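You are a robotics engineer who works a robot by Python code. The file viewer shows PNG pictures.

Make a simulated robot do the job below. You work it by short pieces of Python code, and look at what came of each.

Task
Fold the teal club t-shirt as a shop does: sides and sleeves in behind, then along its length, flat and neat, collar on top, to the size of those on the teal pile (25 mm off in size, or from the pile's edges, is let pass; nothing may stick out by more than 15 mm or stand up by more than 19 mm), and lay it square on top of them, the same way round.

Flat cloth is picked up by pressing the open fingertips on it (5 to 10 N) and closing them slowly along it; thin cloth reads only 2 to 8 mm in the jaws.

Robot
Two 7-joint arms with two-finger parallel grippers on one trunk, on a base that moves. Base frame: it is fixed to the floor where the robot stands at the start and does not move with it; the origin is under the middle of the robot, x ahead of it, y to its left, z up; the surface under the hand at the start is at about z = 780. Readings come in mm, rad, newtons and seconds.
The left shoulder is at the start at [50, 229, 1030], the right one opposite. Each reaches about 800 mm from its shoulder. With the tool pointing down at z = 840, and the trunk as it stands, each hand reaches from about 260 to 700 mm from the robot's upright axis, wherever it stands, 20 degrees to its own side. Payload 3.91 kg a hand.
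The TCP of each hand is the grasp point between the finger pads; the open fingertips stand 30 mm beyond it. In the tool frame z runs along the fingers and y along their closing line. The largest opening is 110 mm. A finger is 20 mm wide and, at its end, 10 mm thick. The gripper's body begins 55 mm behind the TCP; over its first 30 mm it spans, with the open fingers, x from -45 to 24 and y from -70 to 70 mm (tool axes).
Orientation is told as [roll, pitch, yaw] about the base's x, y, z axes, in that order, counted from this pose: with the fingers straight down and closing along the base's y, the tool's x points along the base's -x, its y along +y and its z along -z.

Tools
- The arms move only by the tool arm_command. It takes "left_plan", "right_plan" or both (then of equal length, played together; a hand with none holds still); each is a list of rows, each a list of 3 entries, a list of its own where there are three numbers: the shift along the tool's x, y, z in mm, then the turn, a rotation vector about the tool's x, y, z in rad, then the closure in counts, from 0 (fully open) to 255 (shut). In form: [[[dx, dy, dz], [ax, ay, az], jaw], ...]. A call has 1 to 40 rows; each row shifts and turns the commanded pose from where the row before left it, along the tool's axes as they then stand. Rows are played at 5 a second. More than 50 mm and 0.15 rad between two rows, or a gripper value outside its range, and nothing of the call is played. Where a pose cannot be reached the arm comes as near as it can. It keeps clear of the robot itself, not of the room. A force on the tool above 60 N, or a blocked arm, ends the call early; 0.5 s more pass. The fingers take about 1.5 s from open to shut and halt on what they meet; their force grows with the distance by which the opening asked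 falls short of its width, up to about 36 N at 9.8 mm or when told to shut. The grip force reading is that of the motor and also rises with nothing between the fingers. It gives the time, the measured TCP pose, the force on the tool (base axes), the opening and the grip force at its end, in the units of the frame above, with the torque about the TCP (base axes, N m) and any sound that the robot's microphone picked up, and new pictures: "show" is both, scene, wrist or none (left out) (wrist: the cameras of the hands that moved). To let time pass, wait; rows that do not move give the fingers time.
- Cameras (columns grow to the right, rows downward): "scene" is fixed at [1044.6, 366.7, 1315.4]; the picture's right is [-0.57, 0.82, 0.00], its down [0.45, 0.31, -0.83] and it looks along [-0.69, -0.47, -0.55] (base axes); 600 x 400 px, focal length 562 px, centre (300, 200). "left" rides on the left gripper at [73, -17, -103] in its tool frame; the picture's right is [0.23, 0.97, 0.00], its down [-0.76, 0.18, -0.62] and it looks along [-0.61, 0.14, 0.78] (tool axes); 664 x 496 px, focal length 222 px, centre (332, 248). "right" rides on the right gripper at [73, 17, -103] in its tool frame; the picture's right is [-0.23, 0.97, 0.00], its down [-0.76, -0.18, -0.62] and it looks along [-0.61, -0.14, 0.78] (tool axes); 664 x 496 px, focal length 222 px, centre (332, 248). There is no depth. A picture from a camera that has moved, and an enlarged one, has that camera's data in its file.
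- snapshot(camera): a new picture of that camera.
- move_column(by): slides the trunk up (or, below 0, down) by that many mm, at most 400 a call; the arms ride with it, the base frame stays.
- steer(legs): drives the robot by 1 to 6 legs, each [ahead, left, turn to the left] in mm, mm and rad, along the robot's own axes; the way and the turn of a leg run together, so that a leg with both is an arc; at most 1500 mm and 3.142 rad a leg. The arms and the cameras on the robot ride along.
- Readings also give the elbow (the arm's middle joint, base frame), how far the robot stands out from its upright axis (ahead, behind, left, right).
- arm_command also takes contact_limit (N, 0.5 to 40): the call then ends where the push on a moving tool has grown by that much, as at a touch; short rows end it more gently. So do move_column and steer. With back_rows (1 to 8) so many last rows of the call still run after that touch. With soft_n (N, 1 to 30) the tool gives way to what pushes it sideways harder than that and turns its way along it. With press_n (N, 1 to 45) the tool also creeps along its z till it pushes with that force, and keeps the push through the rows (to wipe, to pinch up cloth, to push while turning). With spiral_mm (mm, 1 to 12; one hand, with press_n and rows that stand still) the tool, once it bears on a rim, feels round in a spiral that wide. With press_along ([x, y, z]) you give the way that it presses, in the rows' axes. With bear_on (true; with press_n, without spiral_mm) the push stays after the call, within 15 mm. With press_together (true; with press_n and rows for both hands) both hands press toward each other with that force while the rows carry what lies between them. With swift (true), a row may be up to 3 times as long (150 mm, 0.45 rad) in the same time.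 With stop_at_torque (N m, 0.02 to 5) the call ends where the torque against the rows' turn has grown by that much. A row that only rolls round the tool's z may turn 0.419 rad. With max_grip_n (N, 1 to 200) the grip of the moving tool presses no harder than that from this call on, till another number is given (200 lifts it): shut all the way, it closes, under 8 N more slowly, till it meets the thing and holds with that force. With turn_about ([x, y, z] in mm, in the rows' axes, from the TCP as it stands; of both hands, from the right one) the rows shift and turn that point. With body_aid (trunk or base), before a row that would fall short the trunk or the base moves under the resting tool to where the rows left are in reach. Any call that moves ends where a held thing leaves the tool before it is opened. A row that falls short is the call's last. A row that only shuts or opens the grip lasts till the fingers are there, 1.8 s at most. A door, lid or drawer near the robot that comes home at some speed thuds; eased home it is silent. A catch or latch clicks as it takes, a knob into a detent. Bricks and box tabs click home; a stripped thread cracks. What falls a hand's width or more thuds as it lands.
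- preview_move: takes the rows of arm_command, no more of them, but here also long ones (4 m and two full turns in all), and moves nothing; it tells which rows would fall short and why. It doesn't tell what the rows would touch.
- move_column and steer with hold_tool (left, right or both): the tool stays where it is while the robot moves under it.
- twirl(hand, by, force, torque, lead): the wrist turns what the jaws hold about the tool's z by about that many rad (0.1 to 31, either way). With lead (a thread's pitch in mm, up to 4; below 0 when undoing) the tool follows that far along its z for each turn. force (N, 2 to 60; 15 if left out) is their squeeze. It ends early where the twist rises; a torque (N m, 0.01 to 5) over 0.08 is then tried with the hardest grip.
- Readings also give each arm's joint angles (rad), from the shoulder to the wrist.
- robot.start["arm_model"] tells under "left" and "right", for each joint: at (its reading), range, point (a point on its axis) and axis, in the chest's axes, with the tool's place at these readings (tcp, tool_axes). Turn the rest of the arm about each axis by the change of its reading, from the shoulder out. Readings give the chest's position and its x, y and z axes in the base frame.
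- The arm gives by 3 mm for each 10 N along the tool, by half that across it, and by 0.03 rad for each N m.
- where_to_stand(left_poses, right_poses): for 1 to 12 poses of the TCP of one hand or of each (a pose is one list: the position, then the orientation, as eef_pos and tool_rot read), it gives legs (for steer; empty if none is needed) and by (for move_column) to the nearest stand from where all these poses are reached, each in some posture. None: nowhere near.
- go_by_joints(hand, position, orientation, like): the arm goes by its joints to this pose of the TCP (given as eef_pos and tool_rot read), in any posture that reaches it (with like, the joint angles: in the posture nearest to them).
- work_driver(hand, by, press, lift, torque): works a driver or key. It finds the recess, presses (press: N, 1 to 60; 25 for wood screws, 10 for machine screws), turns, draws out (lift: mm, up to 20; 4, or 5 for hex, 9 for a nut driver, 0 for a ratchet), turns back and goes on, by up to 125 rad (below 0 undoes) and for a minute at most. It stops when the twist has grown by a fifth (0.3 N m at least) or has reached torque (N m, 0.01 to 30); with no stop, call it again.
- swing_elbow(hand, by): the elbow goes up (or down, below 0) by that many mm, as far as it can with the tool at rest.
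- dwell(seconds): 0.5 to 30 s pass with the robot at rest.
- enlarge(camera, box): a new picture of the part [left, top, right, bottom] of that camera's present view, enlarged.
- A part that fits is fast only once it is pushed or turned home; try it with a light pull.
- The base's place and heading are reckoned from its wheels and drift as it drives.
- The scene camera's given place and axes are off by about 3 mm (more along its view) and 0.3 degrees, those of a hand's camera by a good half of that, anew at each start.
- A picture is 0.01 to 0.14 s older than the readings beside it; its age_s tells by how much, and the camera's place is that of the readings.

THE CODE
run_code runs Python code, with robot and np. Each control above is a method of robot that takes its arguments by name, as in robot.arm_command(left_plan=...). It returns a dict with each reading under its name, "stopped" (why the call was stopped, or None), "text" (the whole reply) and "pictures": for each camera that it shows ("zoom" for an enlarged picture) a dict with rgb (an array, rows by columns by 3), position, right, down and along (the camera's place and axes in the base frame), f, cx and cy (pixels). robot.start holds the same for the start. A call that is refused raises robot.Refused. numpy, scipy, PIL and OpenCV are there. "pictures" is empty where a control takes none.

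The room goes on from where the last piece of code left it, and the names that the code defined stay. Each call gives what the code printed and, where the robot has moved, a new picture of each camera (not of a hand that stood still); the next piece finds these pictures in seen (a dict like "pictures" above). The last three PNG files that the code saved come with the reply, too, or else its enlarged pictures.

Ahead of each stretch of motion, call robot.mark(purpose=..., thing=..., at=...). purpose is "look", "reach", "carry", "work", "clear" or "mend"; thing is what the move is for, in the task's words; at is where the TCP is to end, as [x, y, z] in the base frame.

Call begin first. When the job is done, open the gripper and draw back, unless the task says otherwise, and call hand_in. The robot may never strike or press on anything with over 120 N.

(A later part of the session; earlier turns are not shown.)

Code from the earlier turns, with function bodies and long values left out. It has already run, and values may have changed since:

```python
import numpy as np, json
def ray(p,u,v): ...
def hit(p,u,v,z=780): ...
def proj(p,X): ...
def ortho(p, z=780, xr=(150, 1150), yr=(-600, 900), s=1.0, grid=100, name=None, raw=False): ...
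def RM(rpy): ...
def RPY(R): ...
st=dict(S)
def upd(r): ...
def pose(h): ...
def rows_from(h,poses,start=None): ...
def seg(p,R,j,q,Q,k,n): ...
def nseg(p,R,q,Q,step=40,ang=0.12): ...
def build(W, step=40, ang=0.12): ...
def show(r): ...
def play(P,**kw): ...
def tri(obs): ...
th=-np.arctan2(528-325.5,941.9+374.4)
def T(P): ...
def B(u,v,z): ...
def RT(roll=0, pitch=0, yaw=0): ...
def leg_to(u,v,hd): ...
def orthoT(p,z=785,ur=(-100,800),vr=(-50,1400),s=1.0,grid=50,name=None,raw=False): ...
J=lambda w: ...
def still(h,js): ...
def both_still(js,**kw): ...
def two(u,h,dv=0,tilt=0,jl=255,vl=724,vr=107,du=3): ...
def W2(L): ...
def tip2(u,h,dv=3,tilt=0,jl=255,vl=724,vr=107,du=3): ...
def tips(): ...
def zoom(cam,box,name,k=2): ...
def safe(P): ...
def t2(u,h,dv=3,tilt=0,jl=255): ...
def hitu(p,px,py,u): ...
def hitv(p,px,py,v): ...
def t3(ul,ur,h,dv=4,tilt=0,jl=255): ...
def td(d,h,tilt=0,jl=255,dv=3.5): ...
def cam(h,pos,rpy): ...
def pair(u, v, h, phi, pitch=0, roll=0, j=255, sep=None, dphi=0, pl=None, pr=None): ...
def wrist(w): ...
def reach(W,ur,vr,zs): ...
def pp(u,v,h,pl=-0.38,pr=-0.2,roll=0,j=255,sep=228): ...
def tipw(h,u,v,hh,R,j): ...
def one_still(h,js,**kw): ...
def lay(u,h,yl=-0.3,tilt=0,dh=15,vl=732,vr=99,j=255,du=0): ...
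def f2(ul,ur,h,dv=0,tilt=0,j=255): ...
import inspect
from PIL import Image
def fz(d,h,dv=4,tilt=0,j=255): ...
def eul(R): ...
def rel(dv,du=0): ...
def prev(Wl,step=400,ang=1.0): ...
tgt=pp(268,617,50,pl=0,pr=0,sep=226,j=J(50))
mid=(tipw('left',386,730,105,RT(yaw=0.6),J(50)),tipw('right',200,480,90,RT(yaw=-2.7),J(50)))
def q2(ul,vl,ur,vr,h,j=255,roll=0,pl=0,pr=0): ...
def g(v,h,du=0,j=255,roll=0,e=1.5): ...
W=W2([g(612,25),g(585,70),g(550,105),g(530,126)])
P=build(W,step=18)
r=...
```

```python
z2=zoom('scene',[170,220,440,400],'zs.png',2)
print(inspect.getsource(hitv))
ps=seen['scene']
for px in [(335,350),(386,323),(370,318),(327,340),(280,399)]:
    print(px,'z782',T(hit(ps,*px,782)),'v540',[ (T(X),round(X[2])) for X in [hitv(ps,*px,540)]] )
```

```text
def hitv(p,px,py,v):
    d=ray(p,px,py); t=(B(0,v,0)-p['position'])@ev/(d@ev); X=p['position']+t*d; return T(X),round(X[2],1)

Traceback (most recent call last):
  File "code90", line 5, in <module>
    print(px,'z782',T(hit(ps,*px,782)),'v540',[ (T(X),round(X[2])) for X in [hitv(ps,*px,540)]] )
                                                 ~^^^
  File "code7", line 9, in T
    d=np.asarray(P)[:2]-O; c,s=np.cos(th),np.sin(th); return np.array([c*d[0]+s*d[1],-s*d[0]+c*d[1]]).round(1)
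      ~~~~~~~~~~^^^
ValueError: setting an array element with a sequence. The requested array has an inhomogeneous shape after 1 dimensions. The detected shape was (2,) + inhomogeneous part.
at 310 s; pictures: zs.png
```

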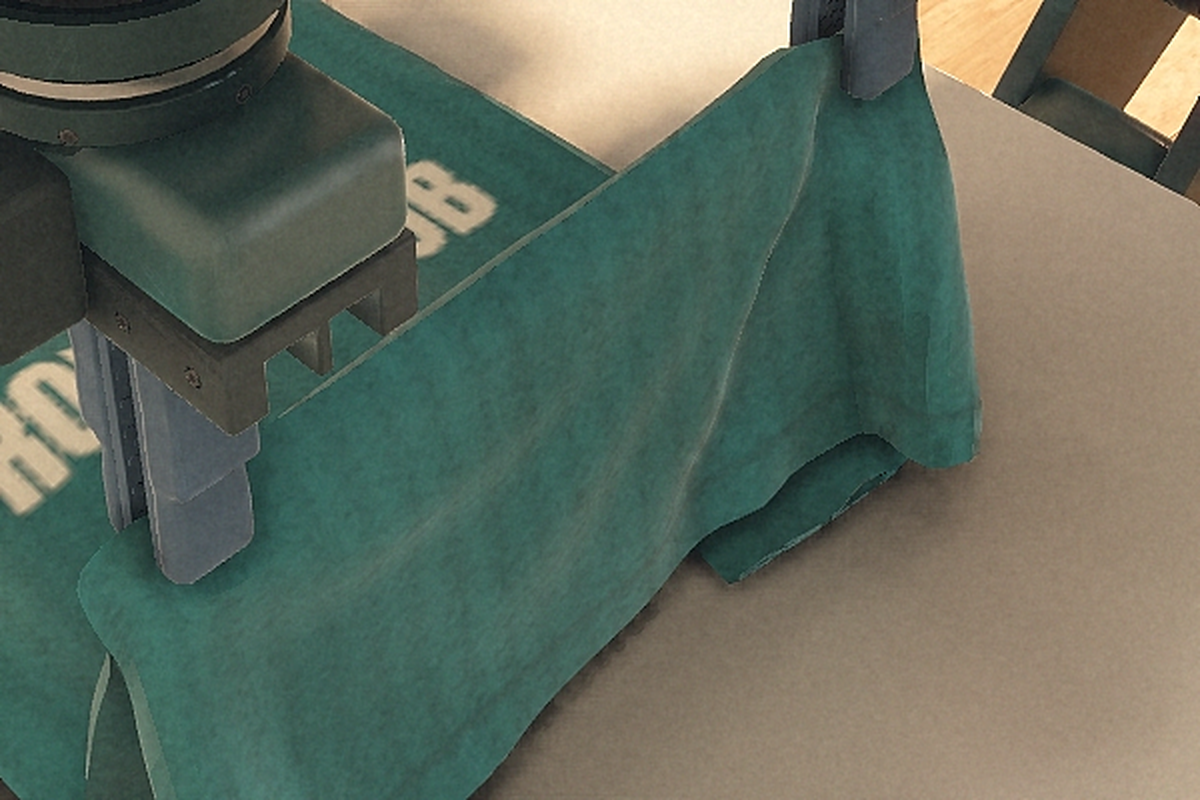

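```python
W=W2([g(520,140),g(516,156)]); P=build(W,step=18)
if safe(P):
    r=play(P,show='both'); tips()
    z2=zoom('scene',[170,200,440,400],'zs.png',2)
ps=seen['scene']
```

```text
every row is in reach
stopped None t 311.7
left [787.0, 78.2, 967.8] [0.005, 0.002, -0.153] F [-0.1, 0.0, -0.5] w 5.2 gf 35.9 elb [602.9, 311.9, 1120.8]
right [559.5, 109.5, 963.7] [-0.003, 0.002, 2.99] F [0.5, 0.1, -0.5] w 6.8 gf 17.4 elb [469.1, -170.1, 1221.0]
left tip [387.3 517.7] 937.8
right tip [157.8 513.9] 933.7
at 312 s; pictures: scene, right, left, zs.png
```

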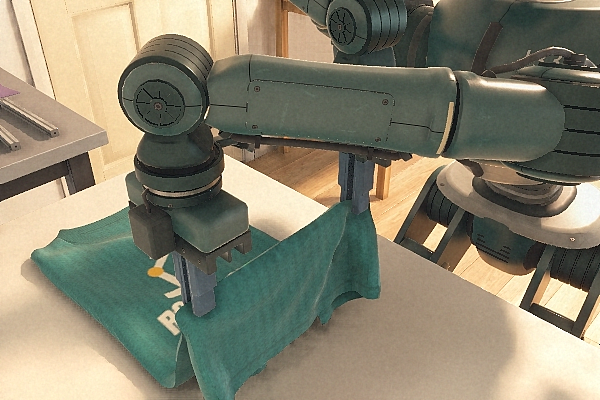

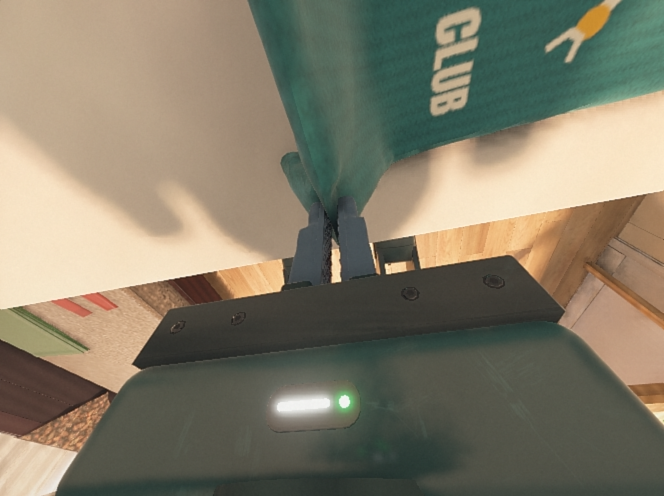

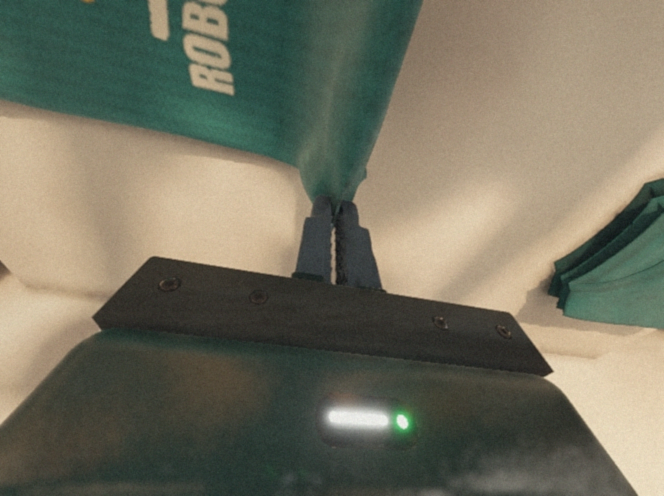

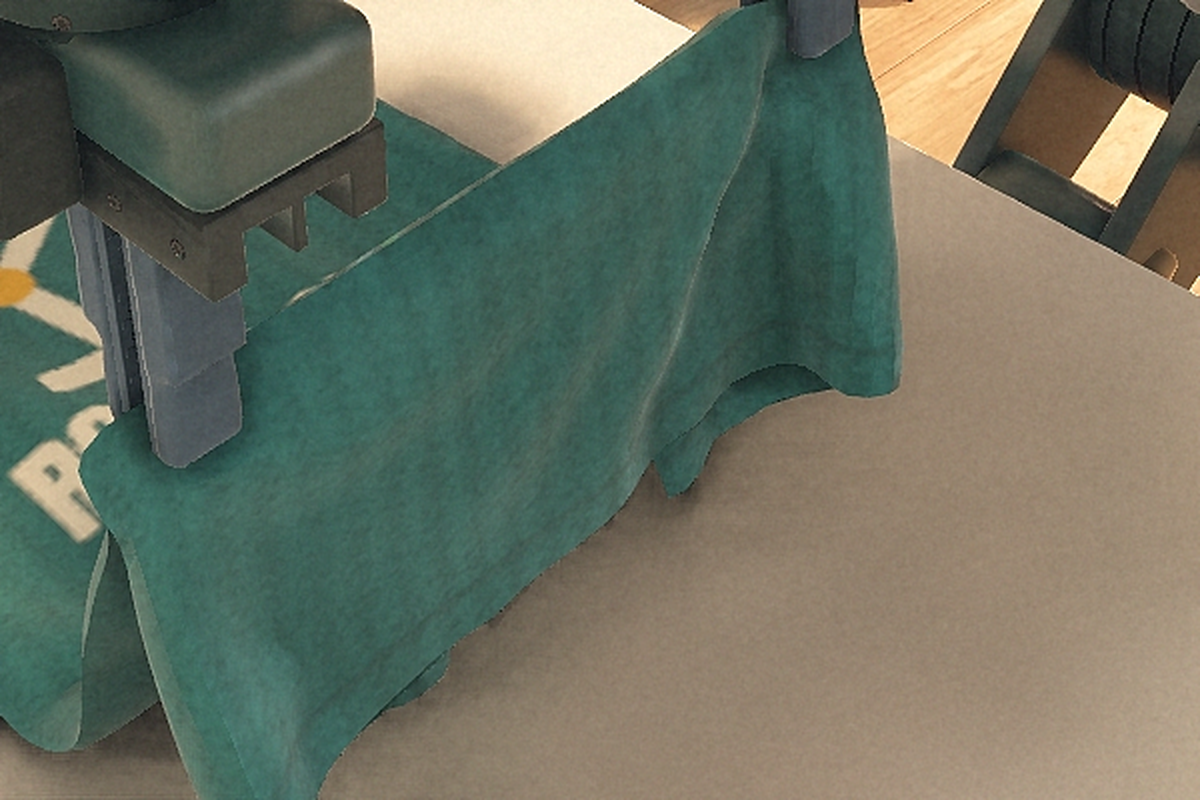

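```python
W=W2([g(545,131,roll=-0.2),g(575,112,roll=-0.28),g(620,88,roll=-0.22),g(655,56,roll=-0.12),g(676,28,roll=-0.08)]); P=build(W,step=16,ang=0.08)
robot.mark(purpose='work',thing='teal club t-shirt',at=[float(x) for x in W['left'][-1][0]])
if safe(P):
    r=play(P,show='both'); tips()
    Image.fromarray(r['pictures']['scene']['rgb']).resize((1200,800),Image.LANCZOS).save('sc.png')
    orthoT(r['pictures']['left'],z=790,ur=(200,550),vr=(400,850),s=2,name='ol.png')
    orthoT(r['pictures']['right'],z=786,ur=(0,350),vr=(400,850),s=2,name='or.png')
```

```text
every row is in reach
stopped None t 315.7
left [811.2, 239.1, 839.8] [-0.085, 0.002, -0.15] F [-0.6, -0.4, -0.4] w 4.8 gf 35.8 elb [622.9, 483.9, 1064.9]
right [583.2, 269.7, 835.8] [0.082, 0.002, 2.986] F [0.4, -0.4, -0.2] w 6.8 gf 16.9 elb [536.0, 19.0, 1155.0]
left tip [386.7 677.7] 809.9
right tip [156.8 673.3] 805.9
at 316 s; pictures: scene, right, left, sc.png, ol.png, or.png
```

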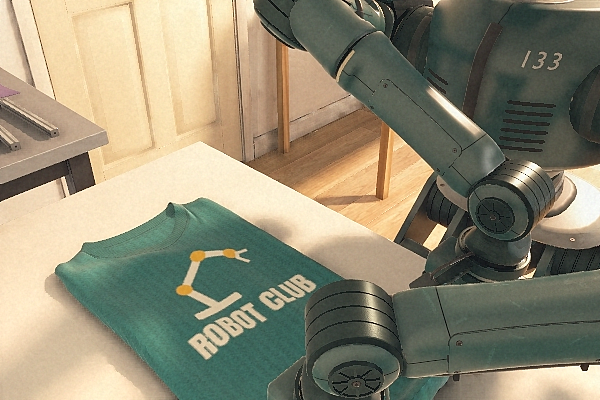

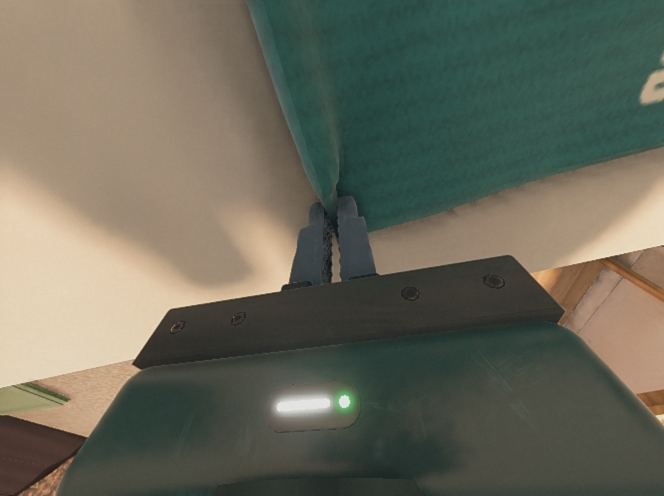

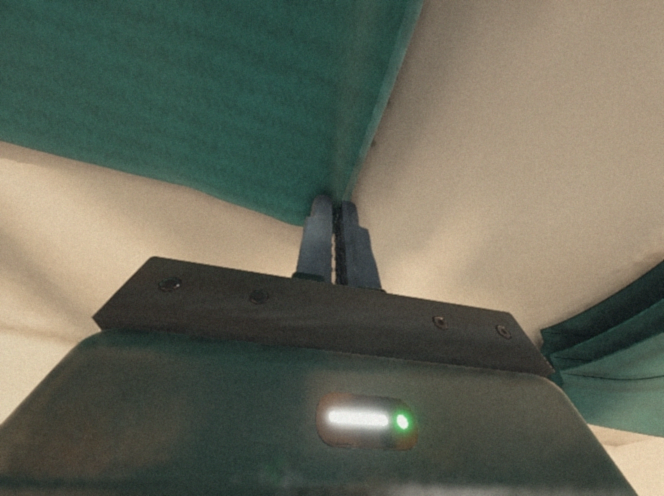

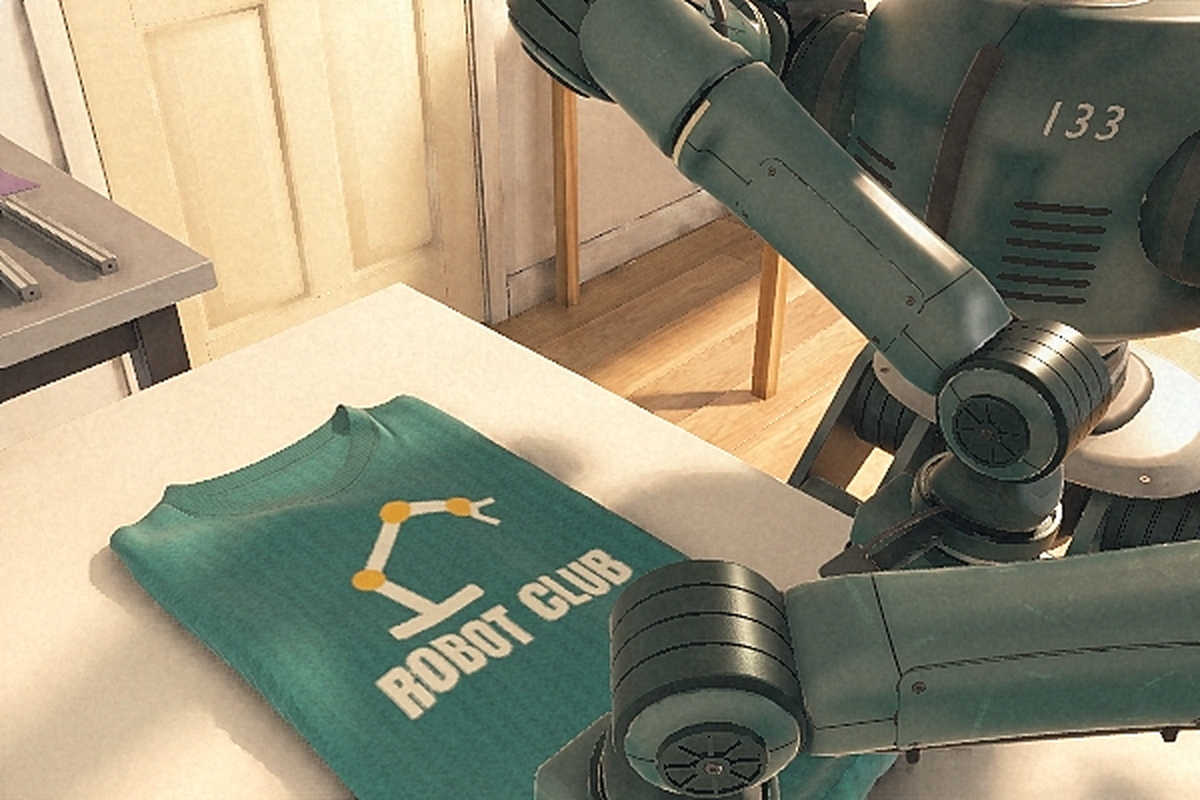

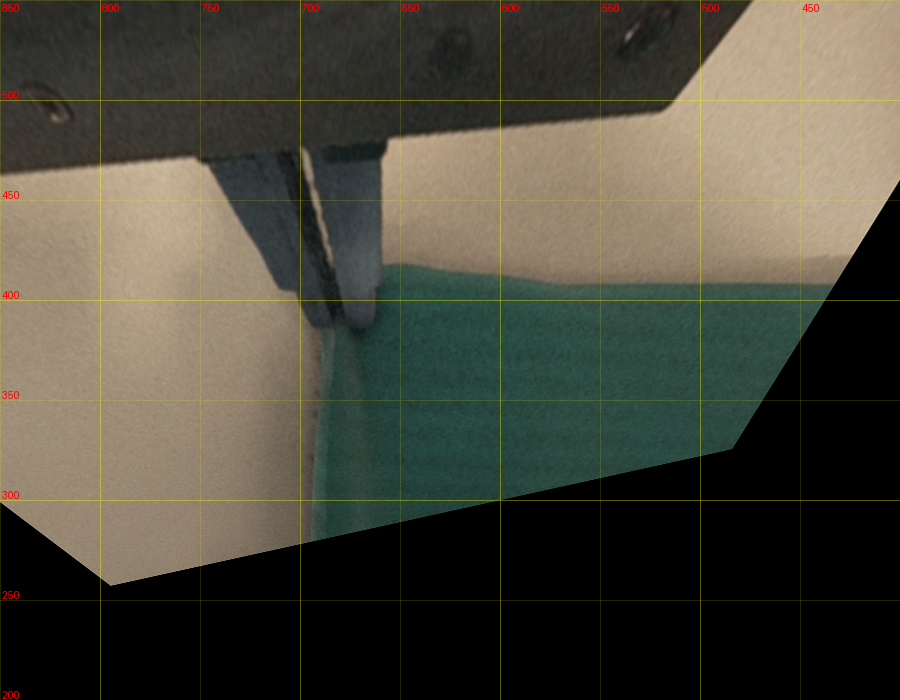

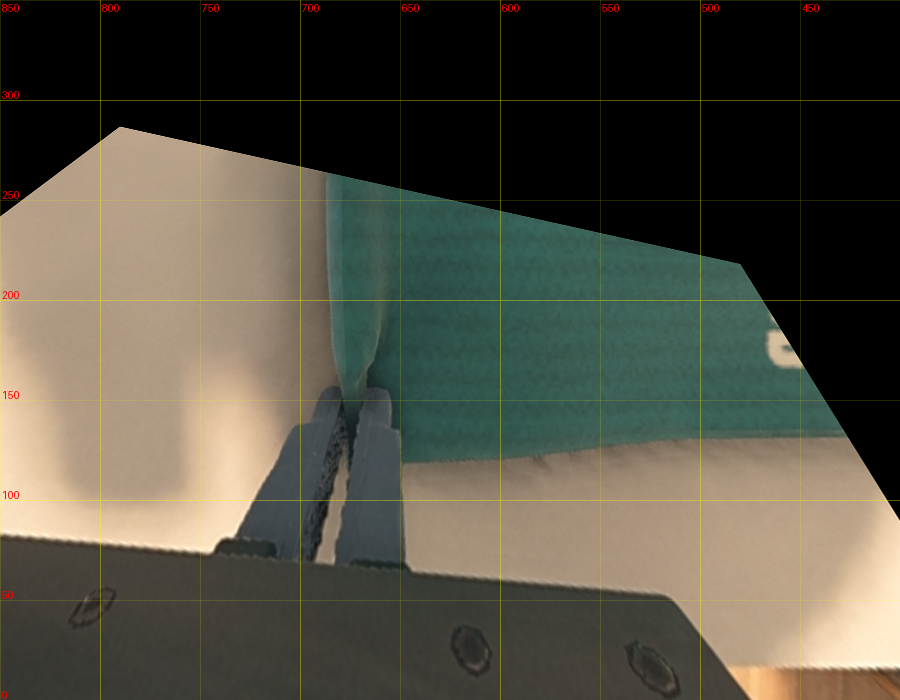

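```python
W=W2([g(683,14,roll=-0.06),g(686,13,j=J(14),roll=-0.05),g(689,13,j=J(22),roll=-0.04),g(693,13,j=J(32),roll=-0.02),g(697,14,j=J(42)),g(700,18,j=J(50)),g(700,35,j=J(52)),g(690,65,j=J(56)),g(600,75,j=J(56)),g(520,55,j=J(56))]); P=build(W,step=30,ang=0.08)
robot.mark(purpose='reach',thing='teal club t-shirt',at=[float(x) for x in W['left'][-1][0]])
if safe(P):
    r=play(P,show='both'); tips()
    Image.fromarray(r['pictures']['scene']['rgb']).resize((1200,800),Image.LANCZOS).save('sc.png')
    orthoT(r['pictures']['left'],z=790,ur=(200,550),vr=(300,800),s=2,name='ol.png')
    orthoT(r['pictures']['right'],z=786,ur=(0,350),vr=(300,800),s=2,name='or.png')
```

```text
every row is in reach
stopped None t 319.6
left [787.6, 82.7, 865.9] [0.003, -0.005, -0.15] F [0.2, 0.2, -0.4] w 56.8 gf 0.1 elb [618.0, 330.0, 1074.1]
right [561.2, 113.6, 862.4] [-0.007, -0.007, 2.991] F [0.3, 0.3, 0.0] w 56.4 gf 0.1 elb [501.0, -147.1, 1192.9]
left tip [387.4 522.1] 835.9
right tip [158.5 518.4] 832.4
at 320 s; pictures: scene, right, left, sc.png, ol.png, or.png
```

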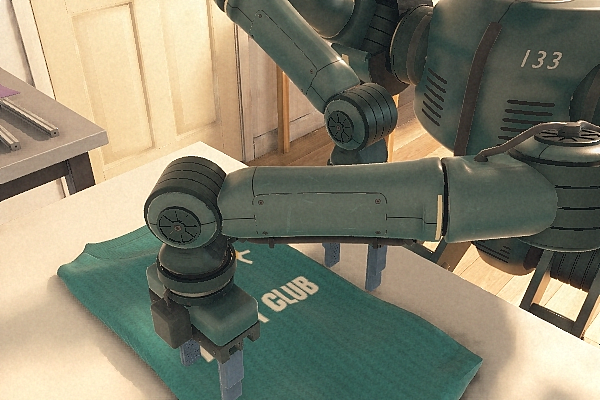

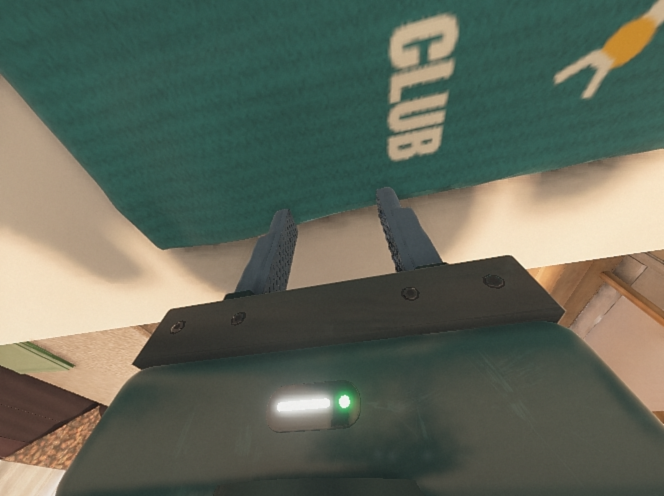

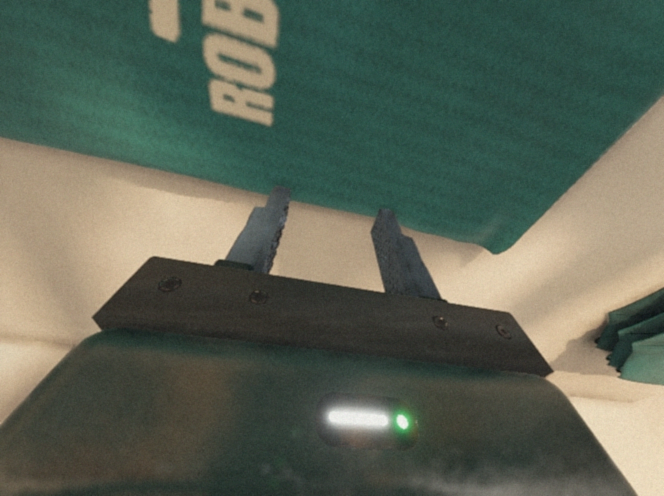

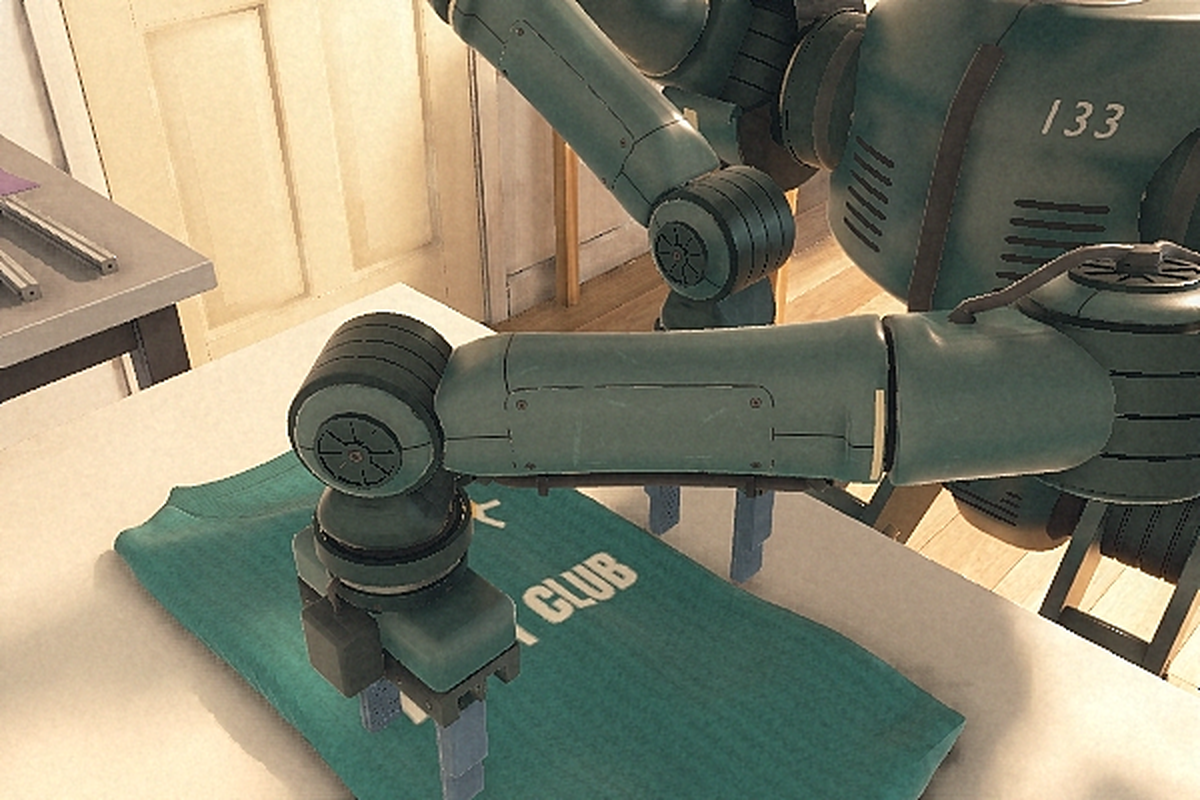

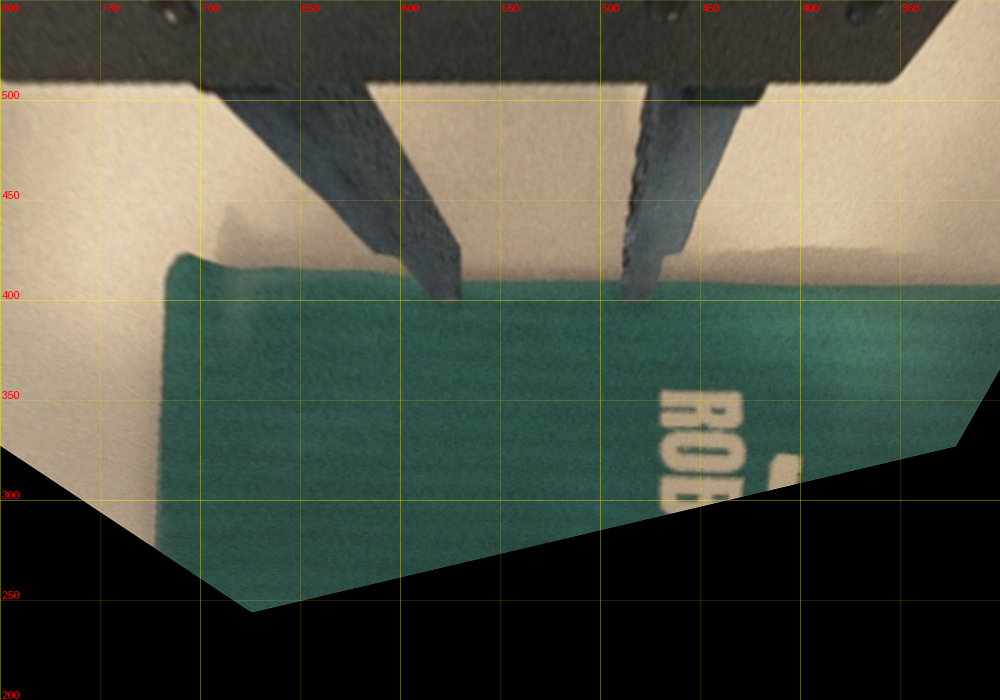

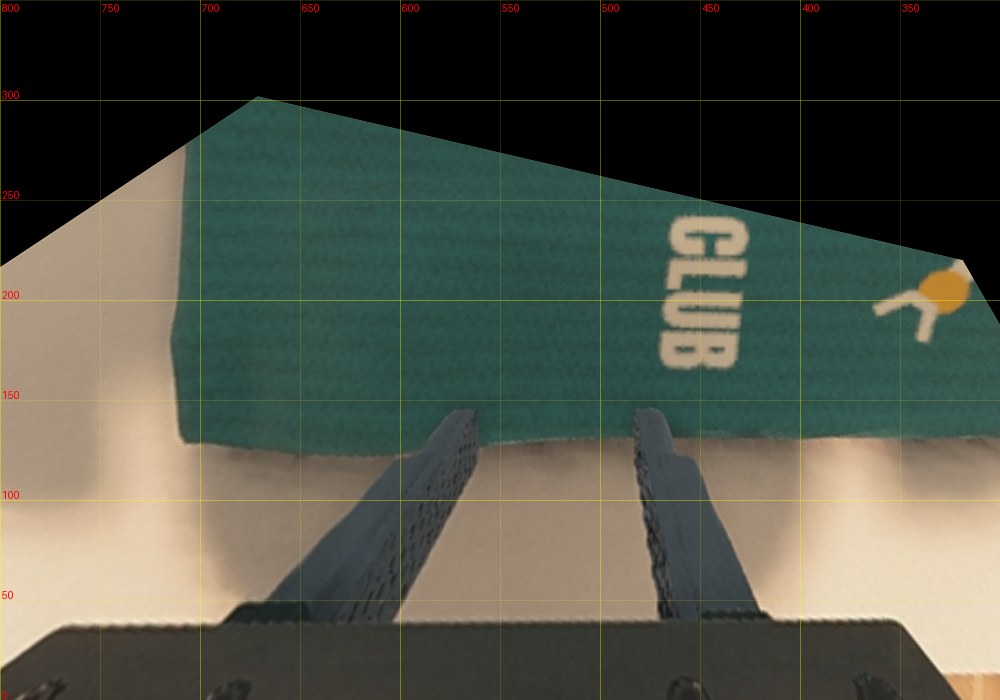

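```python
ps=seen['scene']
orthoT(ps,z=790,ur=(50,500),vr=(100,750),s=1.8,name='o.png')
z=zoom('right',[380,0,664,212],'zr.png',1.5)
orthoT(z,z=787,ur=(50,300),vr=(100,520),s=2.5,name='or.png')
print(T(hit(ps,86.5,243.5,792)),T(hit(ps,58,272,795)))
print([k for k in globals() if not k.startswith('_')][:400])
```

```text
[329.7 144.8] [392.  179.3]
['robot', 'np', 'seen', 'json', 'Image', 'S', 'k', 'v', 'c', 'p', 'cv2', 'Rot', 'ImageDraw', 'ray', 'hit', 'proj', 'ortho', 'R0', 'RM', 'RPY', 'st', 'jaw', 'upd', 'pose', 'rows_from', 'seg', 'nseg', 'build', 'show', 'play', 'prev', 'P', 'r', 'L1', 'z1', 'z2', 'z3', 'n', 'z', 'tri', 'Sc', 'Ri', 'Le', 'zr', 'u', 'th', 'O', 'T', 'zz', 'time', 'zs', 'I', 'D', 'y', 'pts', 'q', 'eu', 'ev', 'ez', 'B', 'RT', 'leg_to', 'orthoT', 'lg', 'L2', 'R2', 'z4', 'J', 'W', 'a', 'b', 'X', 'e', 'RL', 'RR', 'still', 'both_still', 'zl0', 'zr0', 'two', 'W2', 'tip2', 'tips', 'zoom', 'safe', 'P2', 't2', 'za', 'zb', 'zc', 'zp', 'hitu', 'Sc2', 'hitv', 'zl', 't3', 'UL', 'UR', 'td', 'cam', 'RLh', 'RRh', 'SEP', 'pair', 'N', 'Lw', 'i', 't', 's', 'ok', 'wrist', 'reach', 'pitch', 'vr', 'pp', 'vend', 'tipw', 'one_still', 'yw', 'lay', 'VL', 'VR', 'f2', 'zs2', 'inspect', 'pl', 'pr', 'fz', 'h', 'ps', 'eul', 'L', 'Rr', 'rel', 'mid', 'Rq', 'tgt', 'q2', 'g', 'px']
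at 320 s; pictures: o.png, zr.png, or.png
```

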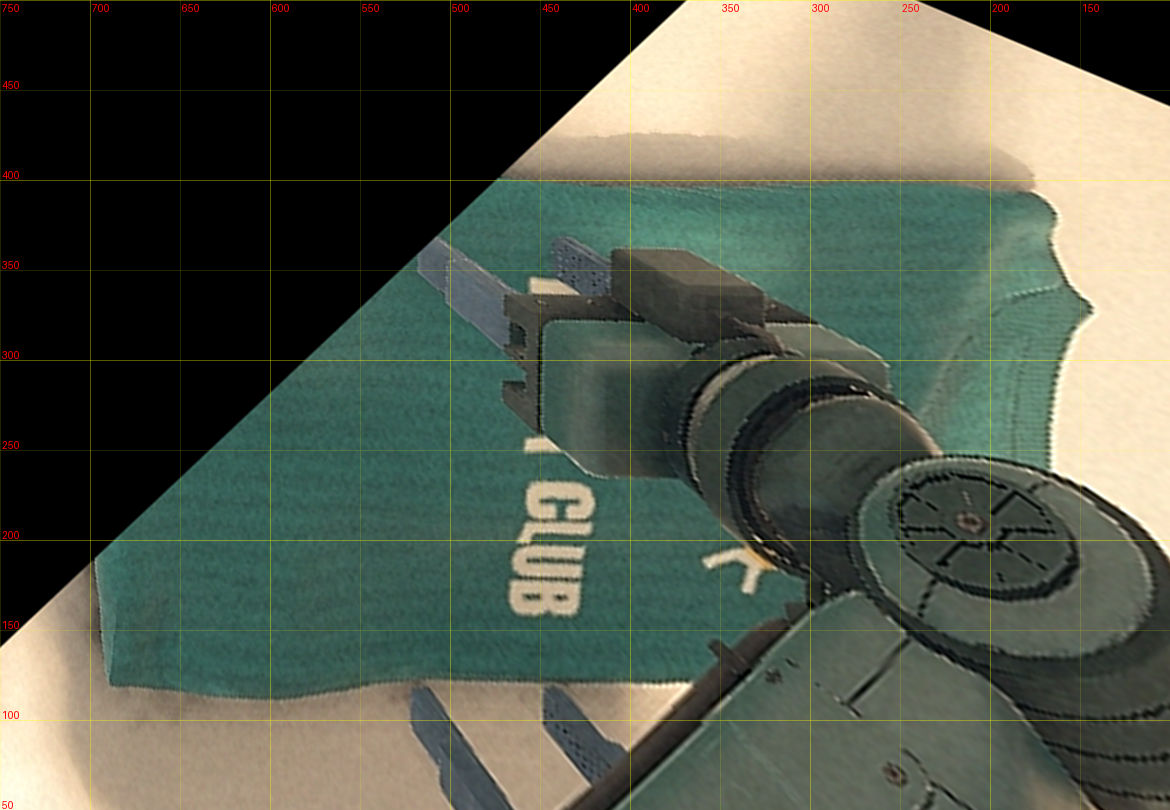

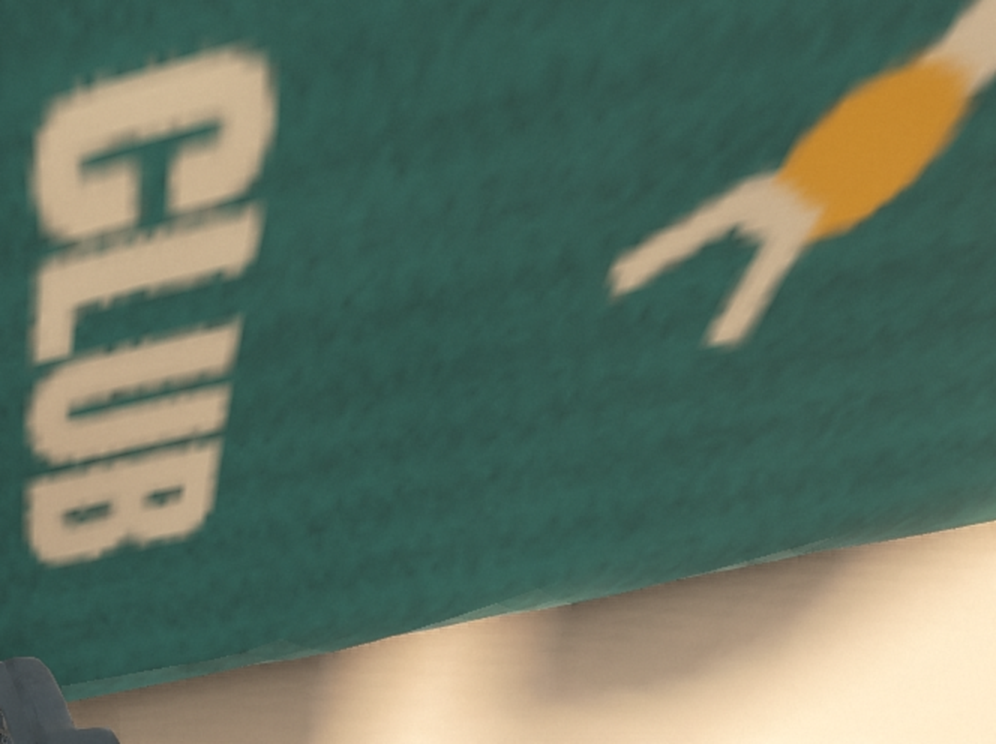

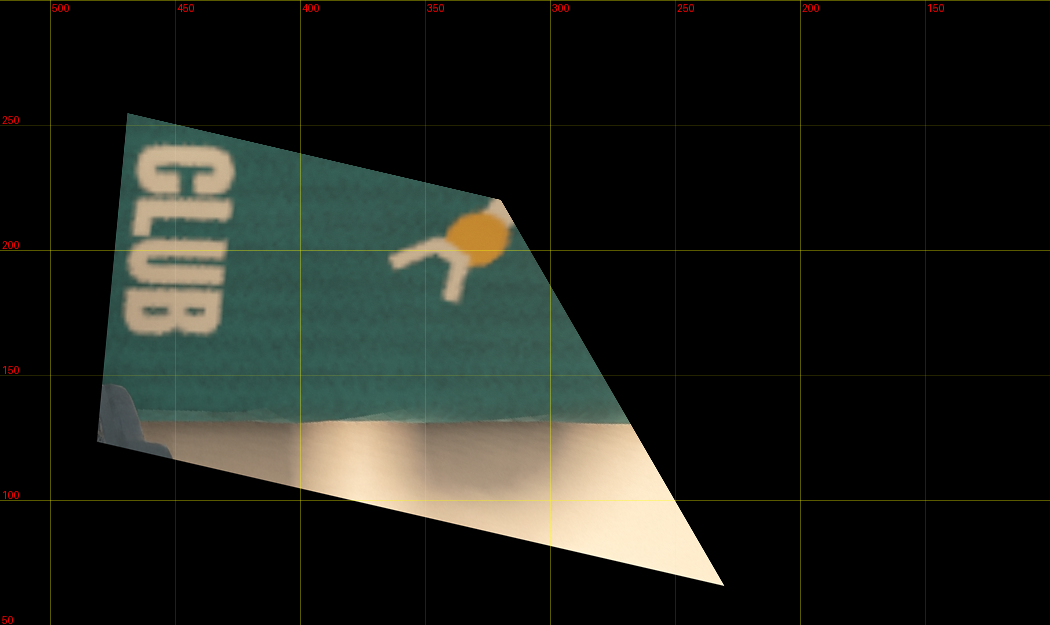

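```python
W=W2([q2(384,513,157,509,25,J(56)),q2(384,513,157,509,7,J(56))]); P=build(W,step=15)
robot.mark(purpose='reach',thing='teal club t-shirt',at=[float(x) for x in W['left'][-1][0]])
if safe(P):
    play(P,show='none')
    r=both_still([J(56)]*5,press_n=8); tips()
    if min(st['left_wrist_force'][2],st['right_wrist_force'][2])<4:
        r=both_still([J(56)]*4,press_n=8); tips()
    if min(st['left_wrist_force'][2],st['right_wrist_force'][2])>=4:
        r=both_still([J(w) for w in(49,42,35,28,20,0)],press_n=8); tips()
Image.fromarray(robot.snapshot(camera='scene')['pictures']['scene']['rgb']).resize((1200,800),Image.LANCZOS).save('sc.png')
```

```text
every row is in reach
stopped None t 321.2
left [783.5, 73.8, 819.6] [-0.002, -0.002, -0.159] F [-0.2, 0.0, 0.1] w 55.8 gf 0.0 elb [617.0, 322.1, 1049.2]
right [557.5, 104.4, 815.3] [0.002, -0.002, 2.991] F [0.3, 0.1, 0.2] w 56.4 gf 0.1 elb [515.1, -142.0, 1172.0]
stopped None t 322.4
left [783.6, 73.8, 814.6] [0.0, -0.002, -0.159] F [0.1, -0.2, 8.5] w 55.8 gf 0.0 elb [617.0, 320.2, 1046.2]
right [557.5, 104.7, 811.0] [0.002, 0.002, 2.991] F [0.4, -0.6, 7.6] w 56.4 gf 0.2 elb [517.1, -140.1, 1169.9]
left tip [384.7 512.6] 784.6
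right tip [156.5 508.7] 781.0
stopped None t 325.6
left [782.9, 73.5, 814.5] [-0.003, -0.003, -0.157] F [0.0, -0.3, 9.6] w 5.8 gf 26.6 elb [617.0, 321.0, 1046.0]
right [558.1, 105.5, 811.2] [0.003, 0.005, 2.988] F [0.3, -0.4, 6.0] w 7.6 gf 22.0 elb [517.0, -139.0, 1170.0]
left tip [384.1 512.2] 784.5
right tip [157.1 509.6] 781.2
at 326 s; pictures: scene, right, left, sc.png
```

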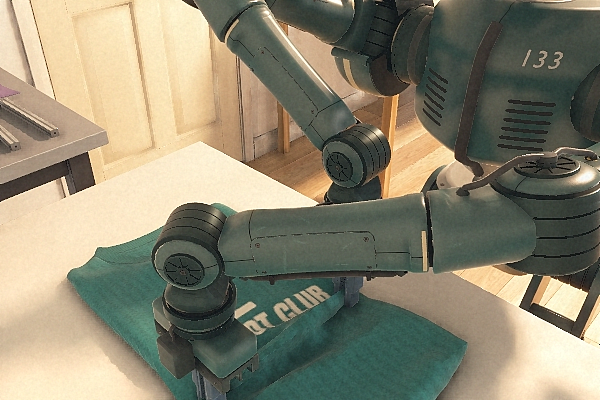

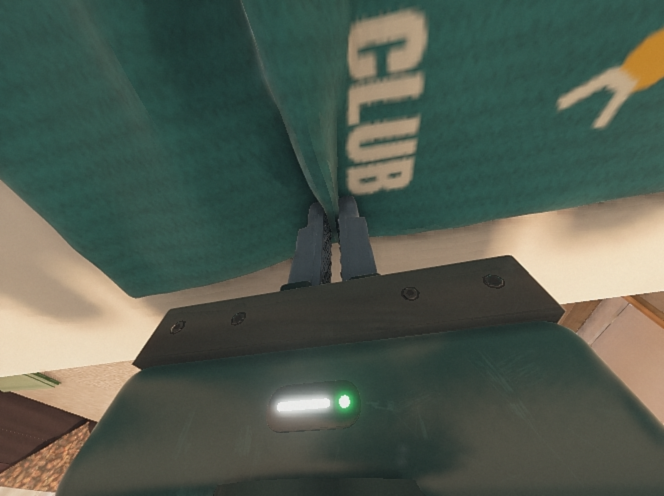

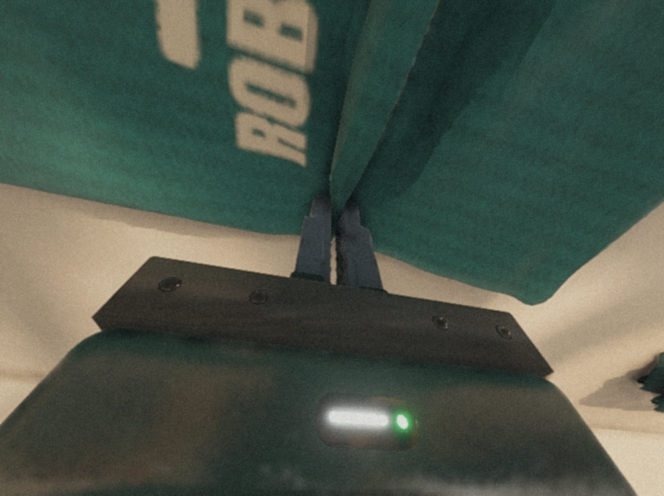

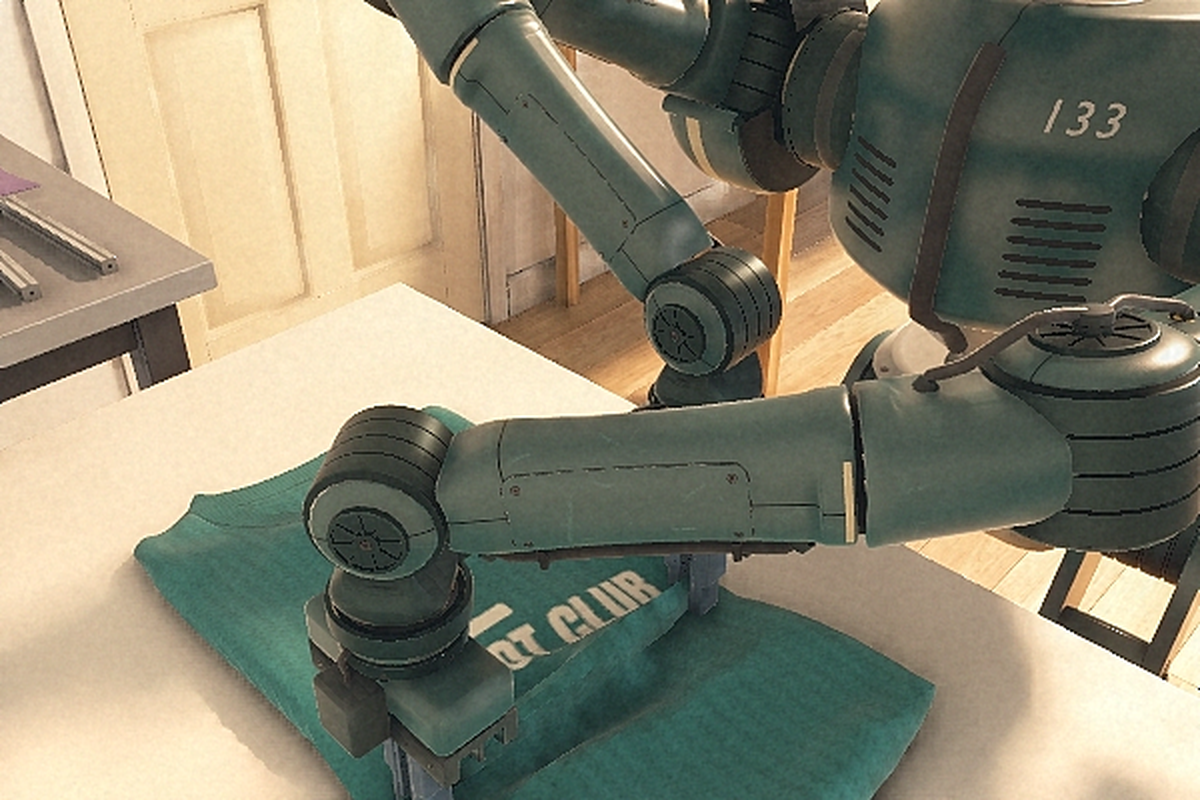

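```python
def g(v,h,du=0,j=255,roll=0,e=1.5,pl=0,pr=0): return q2(384+du+e,v+2,157+du-e,v-2,h,j,roll,pl,pr)
W=W2([g(518,25),g(545,62),g(590,97),g(640,114),g(702,118)]); P=build(W,step=16)
robot.mark(purpose='work',thing='teal club t-shirt',at=[float(x) for x in W['left'][-1][0]])
if safe(P):
    r=play(P,show='both'); tips()
    Image.fromarray(r['pictures']['scene']['rgb']).resize((1200,800),Image.LANCZOS).save('sc.png')
```

```text
every row is in reach
stopped None t 329.5
left [814.5, 264.0, 925.8] [0.0, 0.007, -0.155] F [-0.9, -0.5, -0.5] w 5.6 gf 25.8 elb [616.0, 488.1, 1105.1]
right [584.9, 293.8, 922.1] [-0.002, -0.002, 2.99] F [0.7, -0.2, -0.5] w 7.4 gf 21.6 elb [522.0, 10.0, 1188.0]
left tip [386.  705.3] 895.8
right tip [154.7 699.9] 892.1
at 330 s; pictures: scene, right, left, sc.png
```

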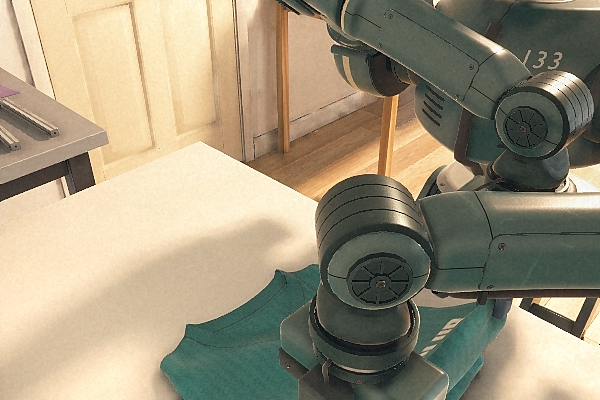

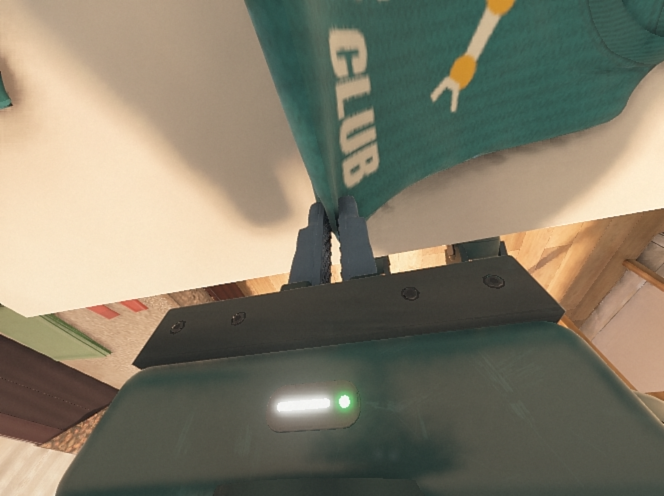

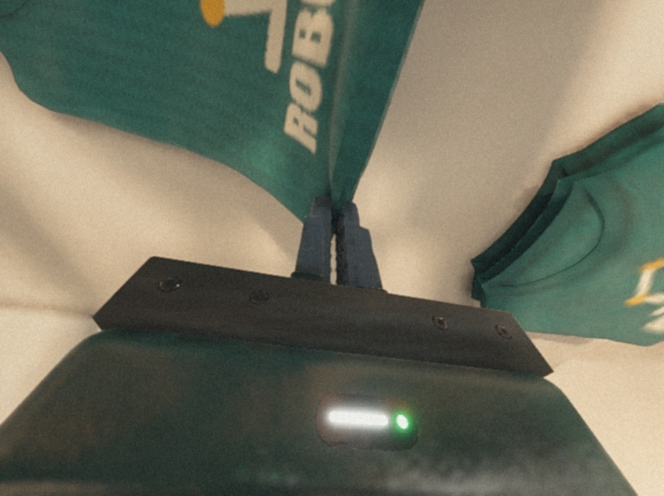

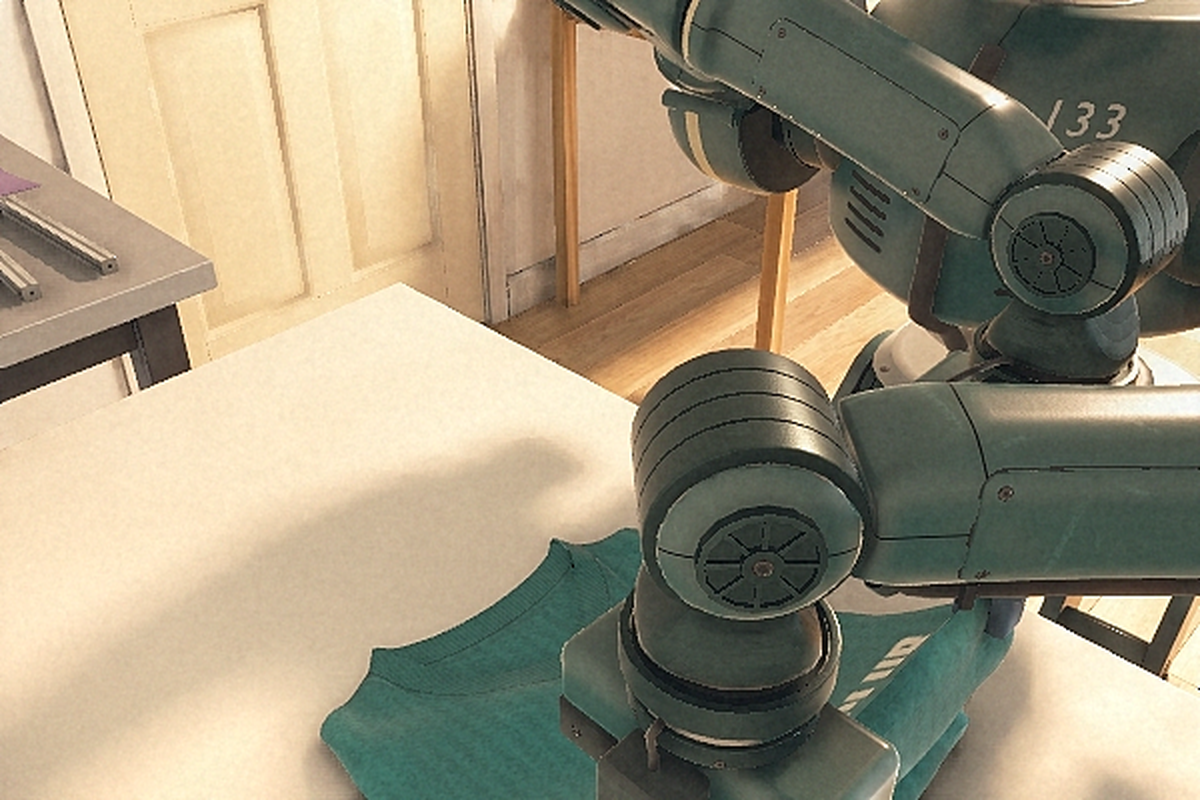

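```python
pA=seen['left']; zA=zoom('left',[440,80,664,380],'za.png',1.5)
robot.mark(purpose='work',thing='teal club t-shirt',at=[float(x) for x in g(835,118)[0][0]])
r=upd(robot.steer(legs=[leg_to(-171,685,th)])); print(r['stopped'],T(np.r_[st['robot x, y, heading'][:2],0]),st['robot x, y, heading']); show(r); tips()
Image.fromarray(r['pictures']['scene']['rgb']).resize((1200,800),Image.LANCZOS).save('sc.png')
pB=robot.snapshot(camera='left')['pictures']['left']; pBr=robot.snapshot(camera='right')['pictures']['right']
orthoT(pB,z=826,ur=(200,650),vr=(800,1400),s=1.8,name='ol.png')
```

```text
None [-171.3  682.1] [259.9, 325.8, -0.151]
stopped None t 331.8
left [837.6, 391.0, 926.0] [0.0, 0.007, -0.159] F [-0.8, -0.4, -0.3] w 5.6 gf 25.5 elb [640.0, 616.1, 1105.0]
right [608.0, 422.0, 921.9] [-0.002, 0.0, 2.986] F [0.9, -0.1, -0.9] w 7.4 gf 22.2 elb [544.9, 137.9, 1188.1]
left tip [389.6 834.4] 896.0
right tip [158.1 830.2] 891.9
at 332 s; pictures: scene, right, left, za.png, sc.png, ol.png
```

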